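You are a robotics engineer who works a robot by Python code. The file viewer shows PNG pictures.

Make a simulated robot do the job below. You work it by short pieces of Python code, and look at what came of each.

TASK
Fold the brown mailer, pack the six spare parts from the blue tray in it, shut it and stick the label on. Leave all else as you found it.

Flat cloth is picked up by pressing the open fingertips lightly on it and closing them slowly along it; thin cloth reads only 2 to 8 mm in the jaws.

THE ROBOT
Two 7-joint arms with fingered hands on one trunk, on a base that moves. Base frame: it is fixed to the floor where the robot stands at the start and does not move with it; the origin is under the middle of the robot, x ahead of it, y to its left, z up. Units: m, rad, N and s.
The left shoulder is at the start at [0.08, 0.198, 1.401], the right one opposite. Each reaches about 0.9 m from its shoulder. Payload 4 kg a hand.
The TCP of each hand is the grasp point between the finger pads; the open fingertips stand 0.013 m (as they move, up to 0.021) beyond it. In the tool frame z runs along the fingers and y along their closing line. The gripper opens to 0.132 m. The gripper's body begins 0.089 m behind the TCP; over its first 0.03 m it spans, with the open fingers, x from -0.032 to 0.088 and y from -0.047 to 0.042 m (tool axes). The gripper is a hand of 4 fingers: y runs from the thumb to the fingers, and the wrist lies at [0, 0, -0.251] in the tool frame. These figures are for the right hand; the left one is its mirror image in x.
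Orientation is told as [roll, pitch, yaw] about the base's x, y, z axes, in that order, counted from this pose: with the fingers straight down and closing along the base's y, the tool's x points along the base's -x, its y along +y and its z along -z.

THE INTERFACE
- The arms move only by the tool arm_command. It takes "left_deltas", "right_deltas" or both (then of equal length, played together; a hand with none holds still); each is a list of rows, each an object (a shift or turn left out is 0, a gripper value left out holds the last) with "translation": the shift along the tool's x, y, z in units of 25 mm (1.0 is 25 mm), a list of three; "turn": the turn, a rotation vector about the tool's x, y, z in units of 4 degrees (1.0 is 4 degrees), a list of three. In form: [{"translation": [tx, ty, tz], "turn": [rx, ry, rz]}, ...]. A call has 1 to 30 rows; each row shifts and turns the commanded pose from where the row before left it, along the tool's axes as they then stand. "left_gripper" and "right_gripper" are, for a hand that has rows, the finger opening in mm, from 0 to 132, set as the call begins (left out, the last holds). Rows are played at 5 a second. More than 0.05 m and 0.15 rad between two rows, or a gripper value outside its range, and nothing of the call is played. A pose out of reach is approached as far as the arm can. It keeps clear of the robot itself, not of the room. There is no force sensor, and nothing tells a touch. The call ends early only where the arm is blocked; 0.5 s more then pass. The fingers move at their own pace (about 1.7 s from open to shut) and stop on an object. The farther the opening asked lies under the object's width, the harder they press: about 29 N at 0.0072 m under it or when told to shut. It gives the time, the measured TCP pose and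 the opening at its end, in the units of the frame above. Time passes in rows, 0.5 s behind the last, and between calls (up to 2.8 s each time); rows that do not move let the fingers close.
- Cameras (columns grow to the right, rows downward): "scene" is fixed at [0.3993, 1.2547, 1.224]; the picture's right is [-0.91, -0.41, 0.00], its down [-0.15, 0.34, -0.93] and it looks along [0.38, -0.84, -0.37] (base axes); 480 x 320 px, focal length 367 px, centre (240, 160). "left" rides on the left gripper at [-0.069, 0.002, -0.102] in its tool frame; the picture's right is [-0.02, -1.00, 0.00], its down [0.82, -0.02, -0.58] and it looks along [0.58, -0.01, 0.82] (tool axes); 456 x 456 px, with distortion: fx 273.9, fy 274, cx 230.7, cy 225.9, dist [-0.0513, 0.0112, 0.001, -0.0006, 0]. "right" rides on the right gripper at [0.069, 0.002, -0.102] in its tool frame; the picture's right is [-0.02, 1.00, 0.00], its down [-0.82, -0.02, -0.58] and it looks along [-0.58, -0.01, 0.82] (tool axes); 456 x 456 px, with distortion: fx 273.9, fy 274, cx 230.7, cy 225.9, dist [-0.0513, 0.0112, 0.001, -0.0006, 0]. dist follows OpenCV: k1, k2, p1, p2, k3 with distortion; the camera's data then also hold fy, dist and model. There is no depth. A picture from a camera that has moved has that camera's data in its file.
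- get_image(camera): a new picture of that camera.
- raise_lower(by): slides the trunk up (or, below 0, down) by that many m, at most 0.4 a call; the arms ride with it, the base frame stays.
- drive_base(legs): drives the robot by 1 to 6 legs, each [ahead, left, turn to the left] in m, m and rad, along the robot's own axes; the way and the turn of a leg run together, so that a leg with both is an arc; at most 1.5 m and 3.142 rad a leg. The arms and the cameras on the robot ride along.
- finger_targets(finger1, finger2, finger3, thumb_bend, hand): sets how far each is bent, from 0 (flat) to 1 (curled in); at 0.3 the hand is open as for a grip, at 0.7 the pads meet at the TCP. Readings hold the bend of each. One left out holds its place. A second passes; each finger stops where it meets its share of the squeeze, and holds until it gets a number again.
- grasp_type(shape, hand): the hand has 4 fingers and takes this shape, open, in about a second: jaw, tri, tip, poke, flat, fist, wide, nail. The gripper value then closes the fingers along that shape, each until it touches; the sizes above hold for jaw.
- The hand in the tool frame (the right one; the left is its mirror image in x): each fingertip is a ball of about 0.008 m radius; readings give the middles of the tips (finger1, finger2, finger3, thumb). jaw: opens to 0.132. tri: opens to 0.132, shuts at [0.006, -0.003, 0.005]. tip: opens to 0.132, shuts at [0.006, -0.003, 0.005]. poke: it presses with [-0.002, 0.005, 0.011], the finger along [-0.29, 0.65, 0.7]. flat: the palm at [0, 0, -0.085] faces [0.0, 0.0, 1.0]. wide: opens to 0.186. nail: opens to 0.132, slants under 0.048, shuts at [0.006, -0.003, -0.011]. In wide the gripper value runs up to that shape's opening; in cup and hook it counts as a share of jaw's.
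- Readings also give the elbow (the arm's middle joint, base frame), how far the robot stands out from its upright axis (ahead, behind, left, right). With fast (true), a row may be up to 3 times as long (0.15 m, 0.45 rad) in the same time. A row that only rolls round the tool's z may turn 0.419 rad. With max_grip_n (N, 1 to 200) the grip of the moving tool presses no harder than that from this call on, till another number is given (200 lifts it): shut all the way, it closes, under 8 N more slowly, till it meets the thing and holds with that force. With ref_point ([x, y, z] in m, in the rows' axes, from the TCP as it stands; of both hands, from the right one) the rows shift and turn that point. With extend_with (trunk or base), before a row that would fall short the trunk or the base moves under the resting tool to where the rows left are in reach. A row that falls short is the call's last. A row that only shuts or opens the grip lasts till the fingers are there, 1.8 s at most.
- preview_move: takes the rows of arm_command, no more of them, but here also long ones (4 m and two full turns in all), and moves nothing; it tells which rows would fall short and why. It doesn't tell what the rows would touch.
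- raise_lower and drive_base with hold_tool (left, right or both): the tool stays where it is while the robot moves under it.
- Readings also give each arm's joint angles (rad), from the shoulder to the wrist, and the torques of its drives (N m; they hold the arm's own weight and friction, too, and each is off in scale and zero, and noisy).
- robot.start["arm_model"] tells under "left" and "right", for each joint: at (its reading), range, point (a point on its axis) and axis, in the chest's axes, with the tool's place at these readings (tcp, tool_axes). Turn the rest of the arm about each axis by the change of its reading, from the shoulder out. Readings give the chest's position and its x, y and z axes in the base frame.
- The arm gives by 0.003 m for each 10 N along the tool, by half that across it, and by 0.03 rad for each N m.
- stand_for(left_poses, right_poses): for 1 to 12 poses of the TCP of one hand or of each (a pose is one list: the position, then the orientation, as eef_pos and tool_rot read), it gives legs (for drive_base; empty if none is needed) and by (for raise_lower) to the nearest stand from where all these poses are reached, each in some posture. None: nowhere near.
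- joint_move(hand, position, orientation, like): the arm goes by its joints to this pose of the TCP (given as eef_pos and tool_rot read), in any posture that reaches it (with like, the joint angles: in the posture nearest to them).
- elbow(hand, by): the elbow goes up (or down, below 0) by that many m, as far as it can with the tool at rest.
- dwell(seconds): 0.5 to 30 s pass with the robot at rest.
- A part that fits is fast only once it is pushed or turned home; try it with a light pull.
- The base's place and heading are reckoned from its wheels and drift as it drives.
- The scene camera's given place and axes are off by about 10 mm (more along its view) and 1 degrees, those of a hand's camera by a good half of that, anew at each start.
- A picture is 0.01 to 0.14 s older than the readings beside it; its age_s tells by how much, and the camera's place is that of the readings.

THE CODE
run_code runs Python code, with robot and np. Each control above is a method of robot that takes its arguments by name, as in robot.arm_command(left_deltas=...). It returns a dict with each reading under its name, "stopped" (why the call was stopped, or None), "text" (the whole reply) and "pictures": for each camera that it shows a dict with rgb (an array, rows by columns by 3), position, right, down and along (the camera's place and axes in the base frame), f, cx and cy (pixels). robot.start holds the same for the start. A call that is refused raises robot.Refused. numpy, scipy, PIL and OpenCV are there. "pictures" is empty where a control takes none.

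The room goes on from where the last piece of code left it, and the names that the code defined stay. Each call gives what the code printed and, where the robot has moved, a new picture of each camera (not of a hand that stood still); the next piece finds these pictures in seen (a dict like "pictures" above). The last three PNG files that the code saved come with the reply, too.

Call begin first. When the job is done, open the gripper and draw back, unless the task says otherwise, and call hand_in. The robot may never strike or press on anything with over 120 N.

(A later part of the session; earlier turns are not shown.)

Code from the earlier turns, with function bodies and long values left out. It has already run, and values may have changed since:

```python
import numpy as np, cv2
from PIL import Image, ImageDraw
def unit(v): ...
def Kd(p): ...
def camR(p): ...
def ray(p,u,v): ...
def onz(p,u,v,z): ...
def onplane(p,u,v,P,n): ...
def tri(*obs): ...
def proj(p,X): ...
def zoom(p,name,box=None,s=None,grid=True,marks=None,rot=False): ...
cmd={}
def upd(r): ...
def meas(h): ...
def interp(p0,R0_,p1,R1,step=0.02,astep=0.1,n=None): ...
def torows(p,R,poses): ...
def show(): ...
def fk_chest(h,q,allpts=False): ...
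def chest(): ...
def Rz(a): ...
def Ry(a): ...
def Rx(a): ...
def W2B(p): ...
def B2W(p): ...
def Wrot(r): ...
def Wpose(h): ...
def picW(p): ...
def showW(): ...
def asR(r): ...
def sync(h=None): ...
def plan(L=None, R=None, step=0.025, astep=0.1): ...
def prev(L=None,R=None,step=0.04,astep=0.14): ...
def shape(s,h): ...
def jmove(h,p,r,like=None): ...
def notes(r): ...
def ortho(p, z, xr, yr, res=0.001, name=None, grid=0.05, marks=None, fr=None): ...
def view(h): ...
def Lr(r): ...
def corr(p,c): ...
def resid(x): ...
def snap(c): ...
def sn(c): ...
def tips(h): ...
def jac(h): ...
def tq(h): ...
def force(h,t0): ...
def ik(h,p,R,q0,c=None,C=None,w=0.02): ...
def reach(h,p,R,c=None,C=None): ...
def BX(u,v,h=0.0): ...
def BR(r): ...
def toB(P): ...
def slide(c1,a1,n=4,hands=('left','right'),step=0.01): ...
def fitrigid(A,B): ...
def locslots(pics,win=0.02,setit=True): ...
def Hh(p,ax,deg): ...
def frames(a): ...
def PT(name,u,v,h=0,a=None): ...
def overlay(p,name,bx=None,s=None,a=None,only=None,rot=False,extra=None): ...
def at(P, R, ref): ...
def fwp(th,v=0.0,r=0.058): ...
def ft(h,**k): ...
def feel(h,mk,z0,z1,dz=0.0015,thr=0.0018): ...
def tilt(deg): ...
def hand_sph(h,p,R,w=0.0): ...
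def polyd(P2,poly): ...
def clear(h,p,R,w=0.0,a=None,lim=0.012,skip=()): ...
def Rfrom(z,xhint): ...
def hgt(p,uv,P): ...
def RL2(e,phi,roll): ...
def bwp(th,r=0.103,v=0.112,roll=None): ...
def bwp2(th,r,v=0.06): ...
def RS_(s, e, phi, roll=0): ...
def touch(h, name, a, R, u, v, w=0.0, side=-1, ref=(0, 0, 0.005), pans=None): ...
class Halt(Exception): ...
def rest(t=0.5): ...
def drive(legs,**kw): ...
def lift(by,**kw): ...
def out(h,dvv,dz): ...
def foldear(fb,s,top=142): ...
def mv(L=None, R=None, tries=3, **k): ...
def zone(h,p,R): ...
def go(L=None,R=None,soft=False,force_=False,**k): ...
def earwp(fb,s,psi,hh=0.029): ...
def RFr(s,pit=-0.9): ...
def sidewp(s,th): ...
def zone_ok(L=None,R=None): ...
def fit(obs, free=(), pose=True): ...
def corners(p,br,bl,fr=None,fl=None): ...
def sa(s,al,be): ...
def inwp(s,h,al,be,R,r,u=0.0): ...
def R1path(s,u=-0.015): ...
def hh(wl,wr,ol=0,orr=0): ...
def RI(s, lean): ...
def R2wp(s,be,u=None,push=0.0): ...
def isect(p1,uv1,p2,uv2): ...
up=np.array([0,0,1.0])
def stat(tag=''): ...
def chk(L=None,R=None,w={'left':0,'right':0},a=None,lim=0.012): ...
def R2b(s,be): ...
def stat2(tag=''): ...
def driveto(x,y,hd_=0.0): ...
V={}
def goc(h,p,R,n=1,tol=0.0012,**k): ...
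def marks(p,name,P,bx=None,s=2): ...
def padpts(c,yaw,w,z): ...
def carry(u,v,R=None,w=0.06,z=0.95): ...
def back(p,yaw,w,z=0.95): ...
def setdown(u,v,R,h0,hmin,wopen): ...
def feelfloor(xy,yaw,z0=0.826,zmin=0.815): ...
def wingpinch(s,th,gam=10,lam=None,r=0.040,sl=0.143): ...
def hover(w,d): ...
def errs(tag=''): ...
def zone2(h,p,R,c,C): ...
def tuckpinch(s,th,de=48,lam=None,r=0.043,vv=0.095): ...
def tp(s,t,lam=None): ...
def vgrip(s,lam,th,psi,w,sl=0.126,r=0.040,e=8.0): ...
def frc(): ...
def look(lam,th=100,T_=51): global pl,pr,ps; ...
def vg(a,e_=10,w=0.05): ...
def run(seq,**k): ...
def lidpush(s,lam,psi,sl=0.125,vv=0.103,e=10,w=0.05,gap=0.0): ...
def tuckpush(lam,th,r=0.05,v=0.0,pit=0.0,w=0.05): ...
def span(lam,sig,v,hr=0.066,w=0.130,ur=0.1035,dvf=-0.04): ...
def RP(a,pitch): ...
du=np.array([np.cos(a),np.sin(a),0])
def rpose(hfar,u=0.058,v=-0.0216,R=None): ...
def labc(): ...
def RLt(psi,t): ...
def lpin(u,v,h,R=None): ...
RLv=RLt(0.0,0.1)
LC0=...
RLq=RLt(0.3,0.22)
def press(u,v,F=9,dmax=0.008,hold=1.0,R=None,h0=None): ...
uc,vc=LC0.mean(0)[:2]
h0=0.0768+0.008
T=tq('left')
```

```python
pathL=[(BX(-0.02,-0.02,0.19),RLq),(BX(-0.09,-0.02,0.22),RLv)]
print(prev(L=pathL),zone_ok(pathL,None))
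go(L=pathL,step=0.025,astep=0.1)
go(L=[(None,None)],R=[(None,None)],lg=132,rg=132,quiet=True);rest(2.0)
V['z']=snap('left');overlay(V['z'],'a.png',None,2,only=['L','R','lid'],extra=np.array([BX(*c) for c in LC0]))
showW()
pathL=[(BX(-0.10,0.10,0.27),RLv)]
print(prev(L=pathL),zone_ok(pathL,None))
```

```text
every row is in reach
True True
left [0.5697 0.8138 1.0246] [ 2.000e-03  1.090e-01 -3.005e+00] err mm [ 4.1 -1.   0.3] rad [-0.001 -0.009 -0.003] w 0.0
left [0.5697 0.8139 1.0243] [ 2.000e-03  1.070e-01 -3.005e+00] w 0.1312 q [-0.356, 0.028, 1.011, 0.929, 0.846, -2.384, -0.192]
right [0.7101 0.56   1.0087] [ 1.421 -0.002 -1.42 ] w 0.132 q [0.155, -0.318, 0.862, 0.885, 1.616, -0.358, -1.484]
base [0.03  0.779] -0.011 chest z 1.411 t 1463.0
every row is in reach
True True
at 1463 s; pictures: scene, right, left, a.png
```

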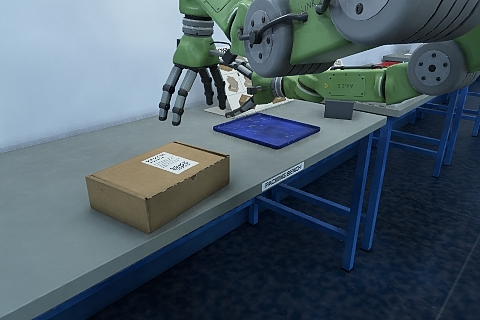

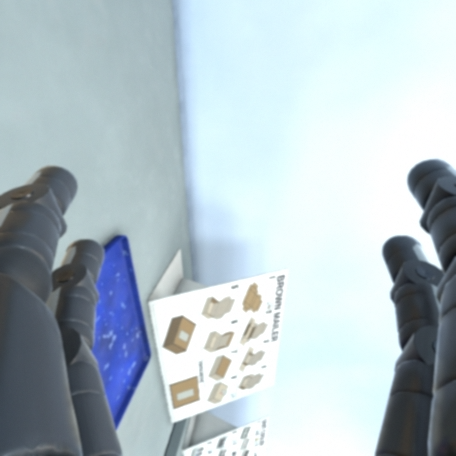

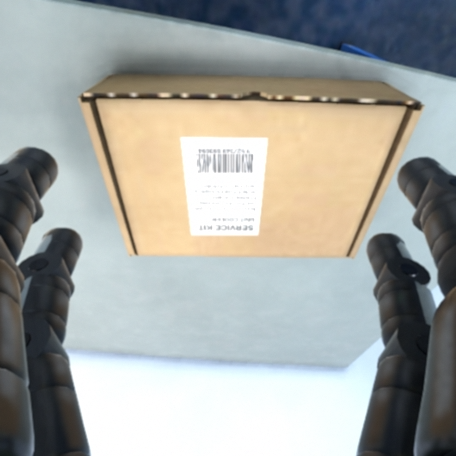

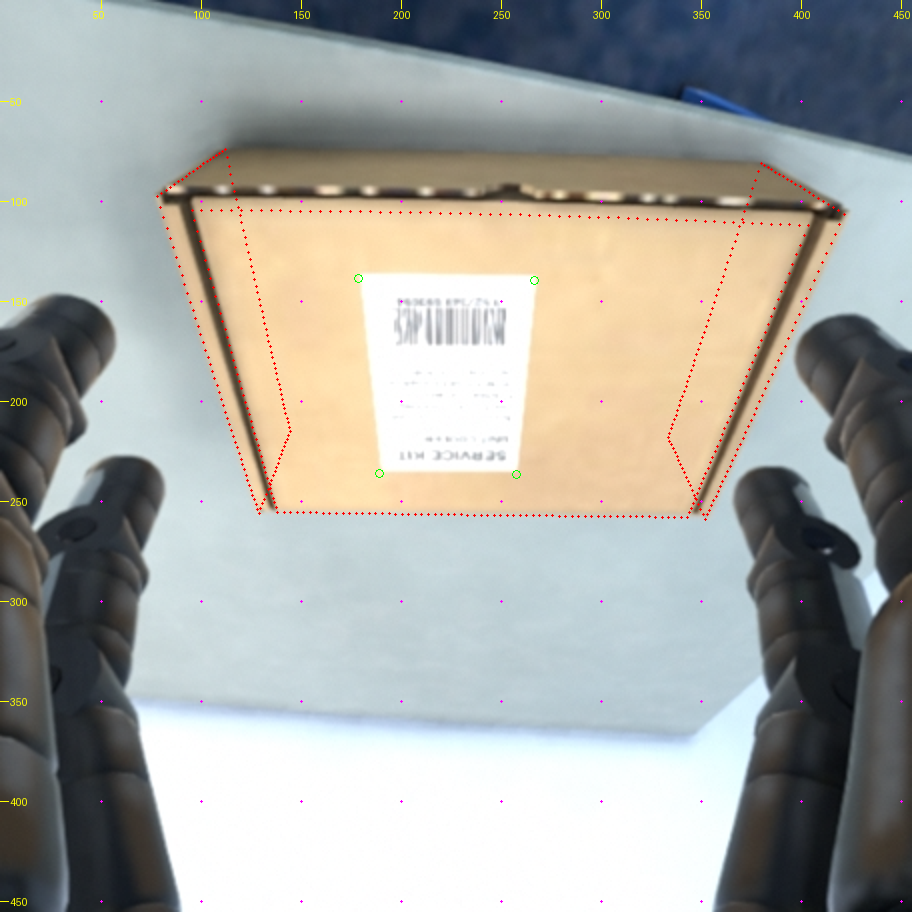

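```python
go(L=[(BX(-0.11,0.08,0.30),RLv)],step=0.025)
rest(10.0)
s1=robot.get_image(camera='scene')['pictures']['scene']['rgb'];s0=robot.start['pictures']['scene']['rgb']
Image.fromarray(np.vstack([s0,s1]).astype('uint8')).resize((960,1280),Image.LANCZOS).save('a.png')
zoom(snap('scene'),'b.png',(80,100,250,240),6)
showW()
```

```text
left [0.5358 0.9107 1.1024] [ 3.000e-03  9.900e-02 -3.005e+00] err mm [ 3.9 -0.4 -1.9] rad [-0.003  0.001 -0.003] w 0.1312
left [0.5363 0.9102 1.1019] [ 2.000e-03  9.900e-02 -3.005e+00] w 0.1312 q [-0.162, -0.274, 1.485, 0.878, 1.073, -2.646, -0.178]
right [0.71   0.5603 1.0087] [ 1.421 -0.002 -1.42 ] w 0.132 q [0.155, -0.286, 0.801, 0.901, 1.656, -0.358, -1.527]
base [0.03  0.779] -0.011 chest z 1.4203 t 1474.7
at 1475 s; pictures: scene, left, a.png, b.png
```

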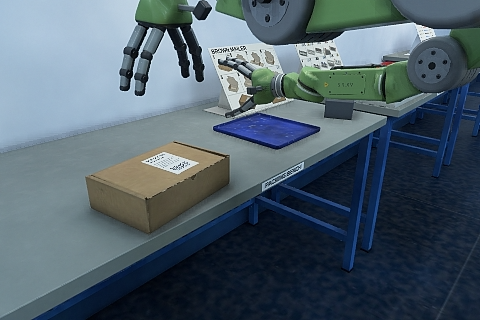

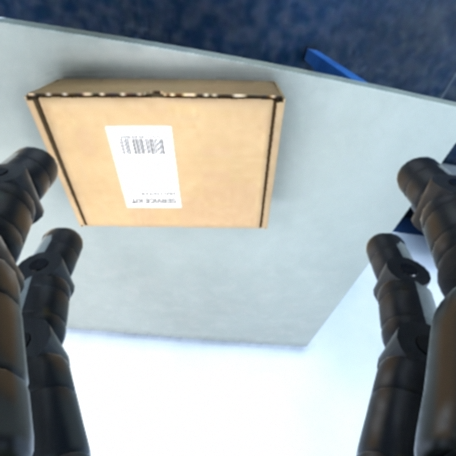

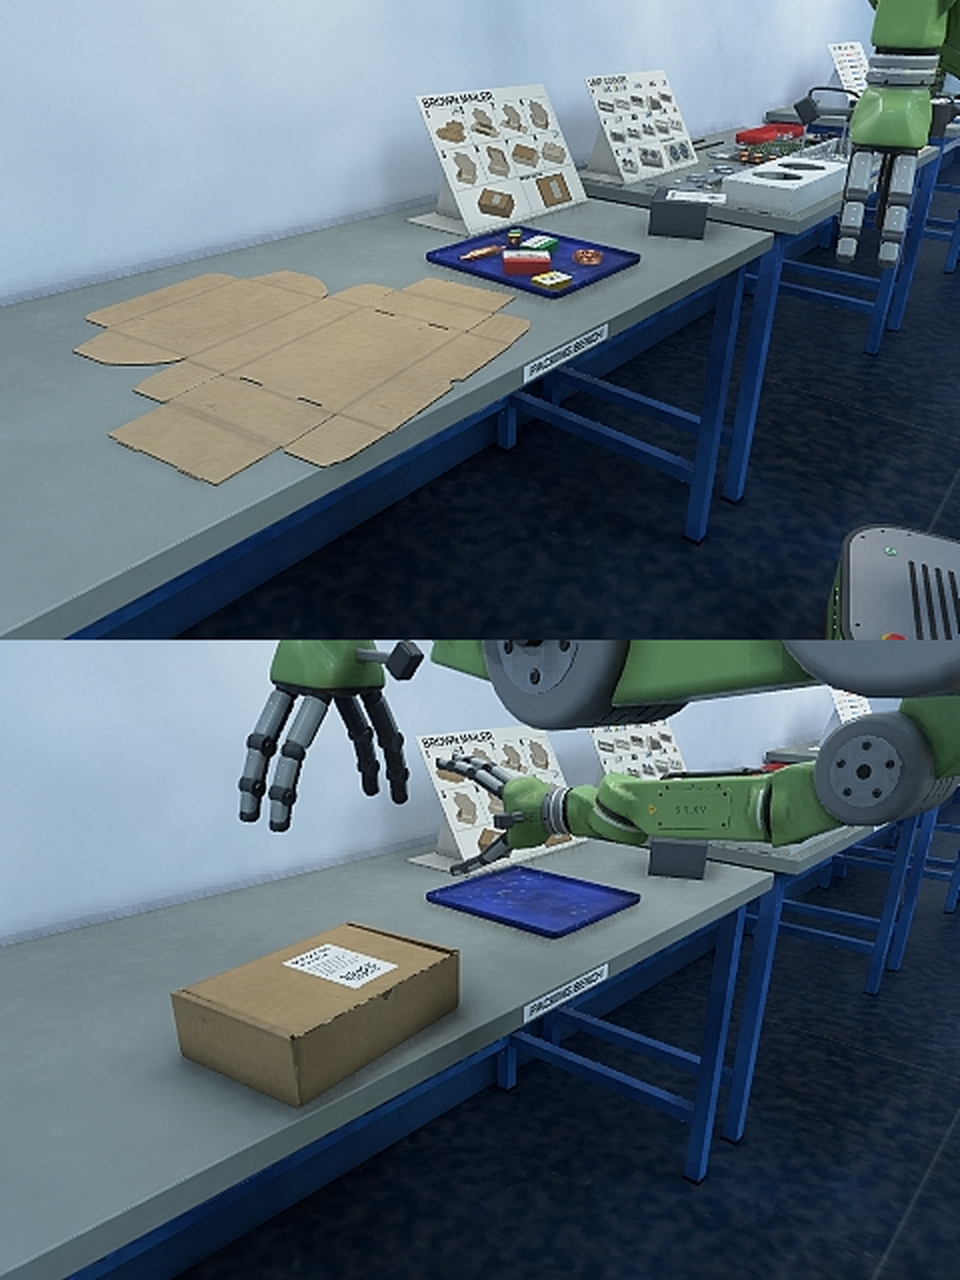

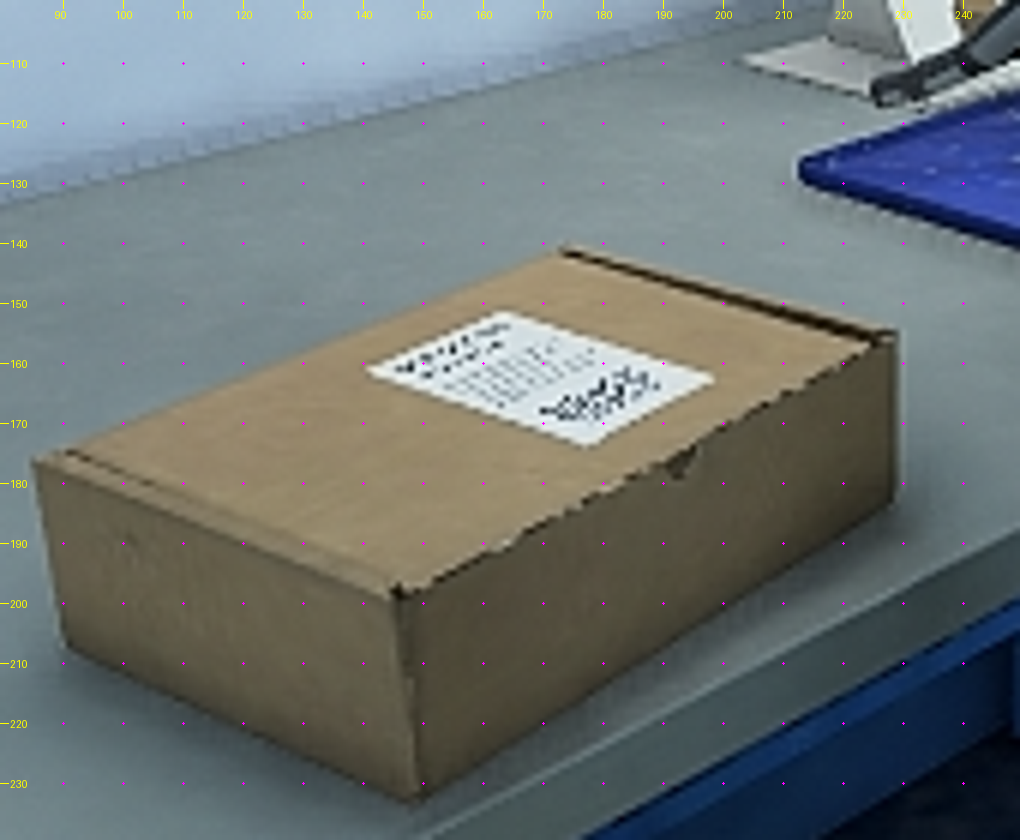

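Request:
hand_in()

```text
Handed in.
```

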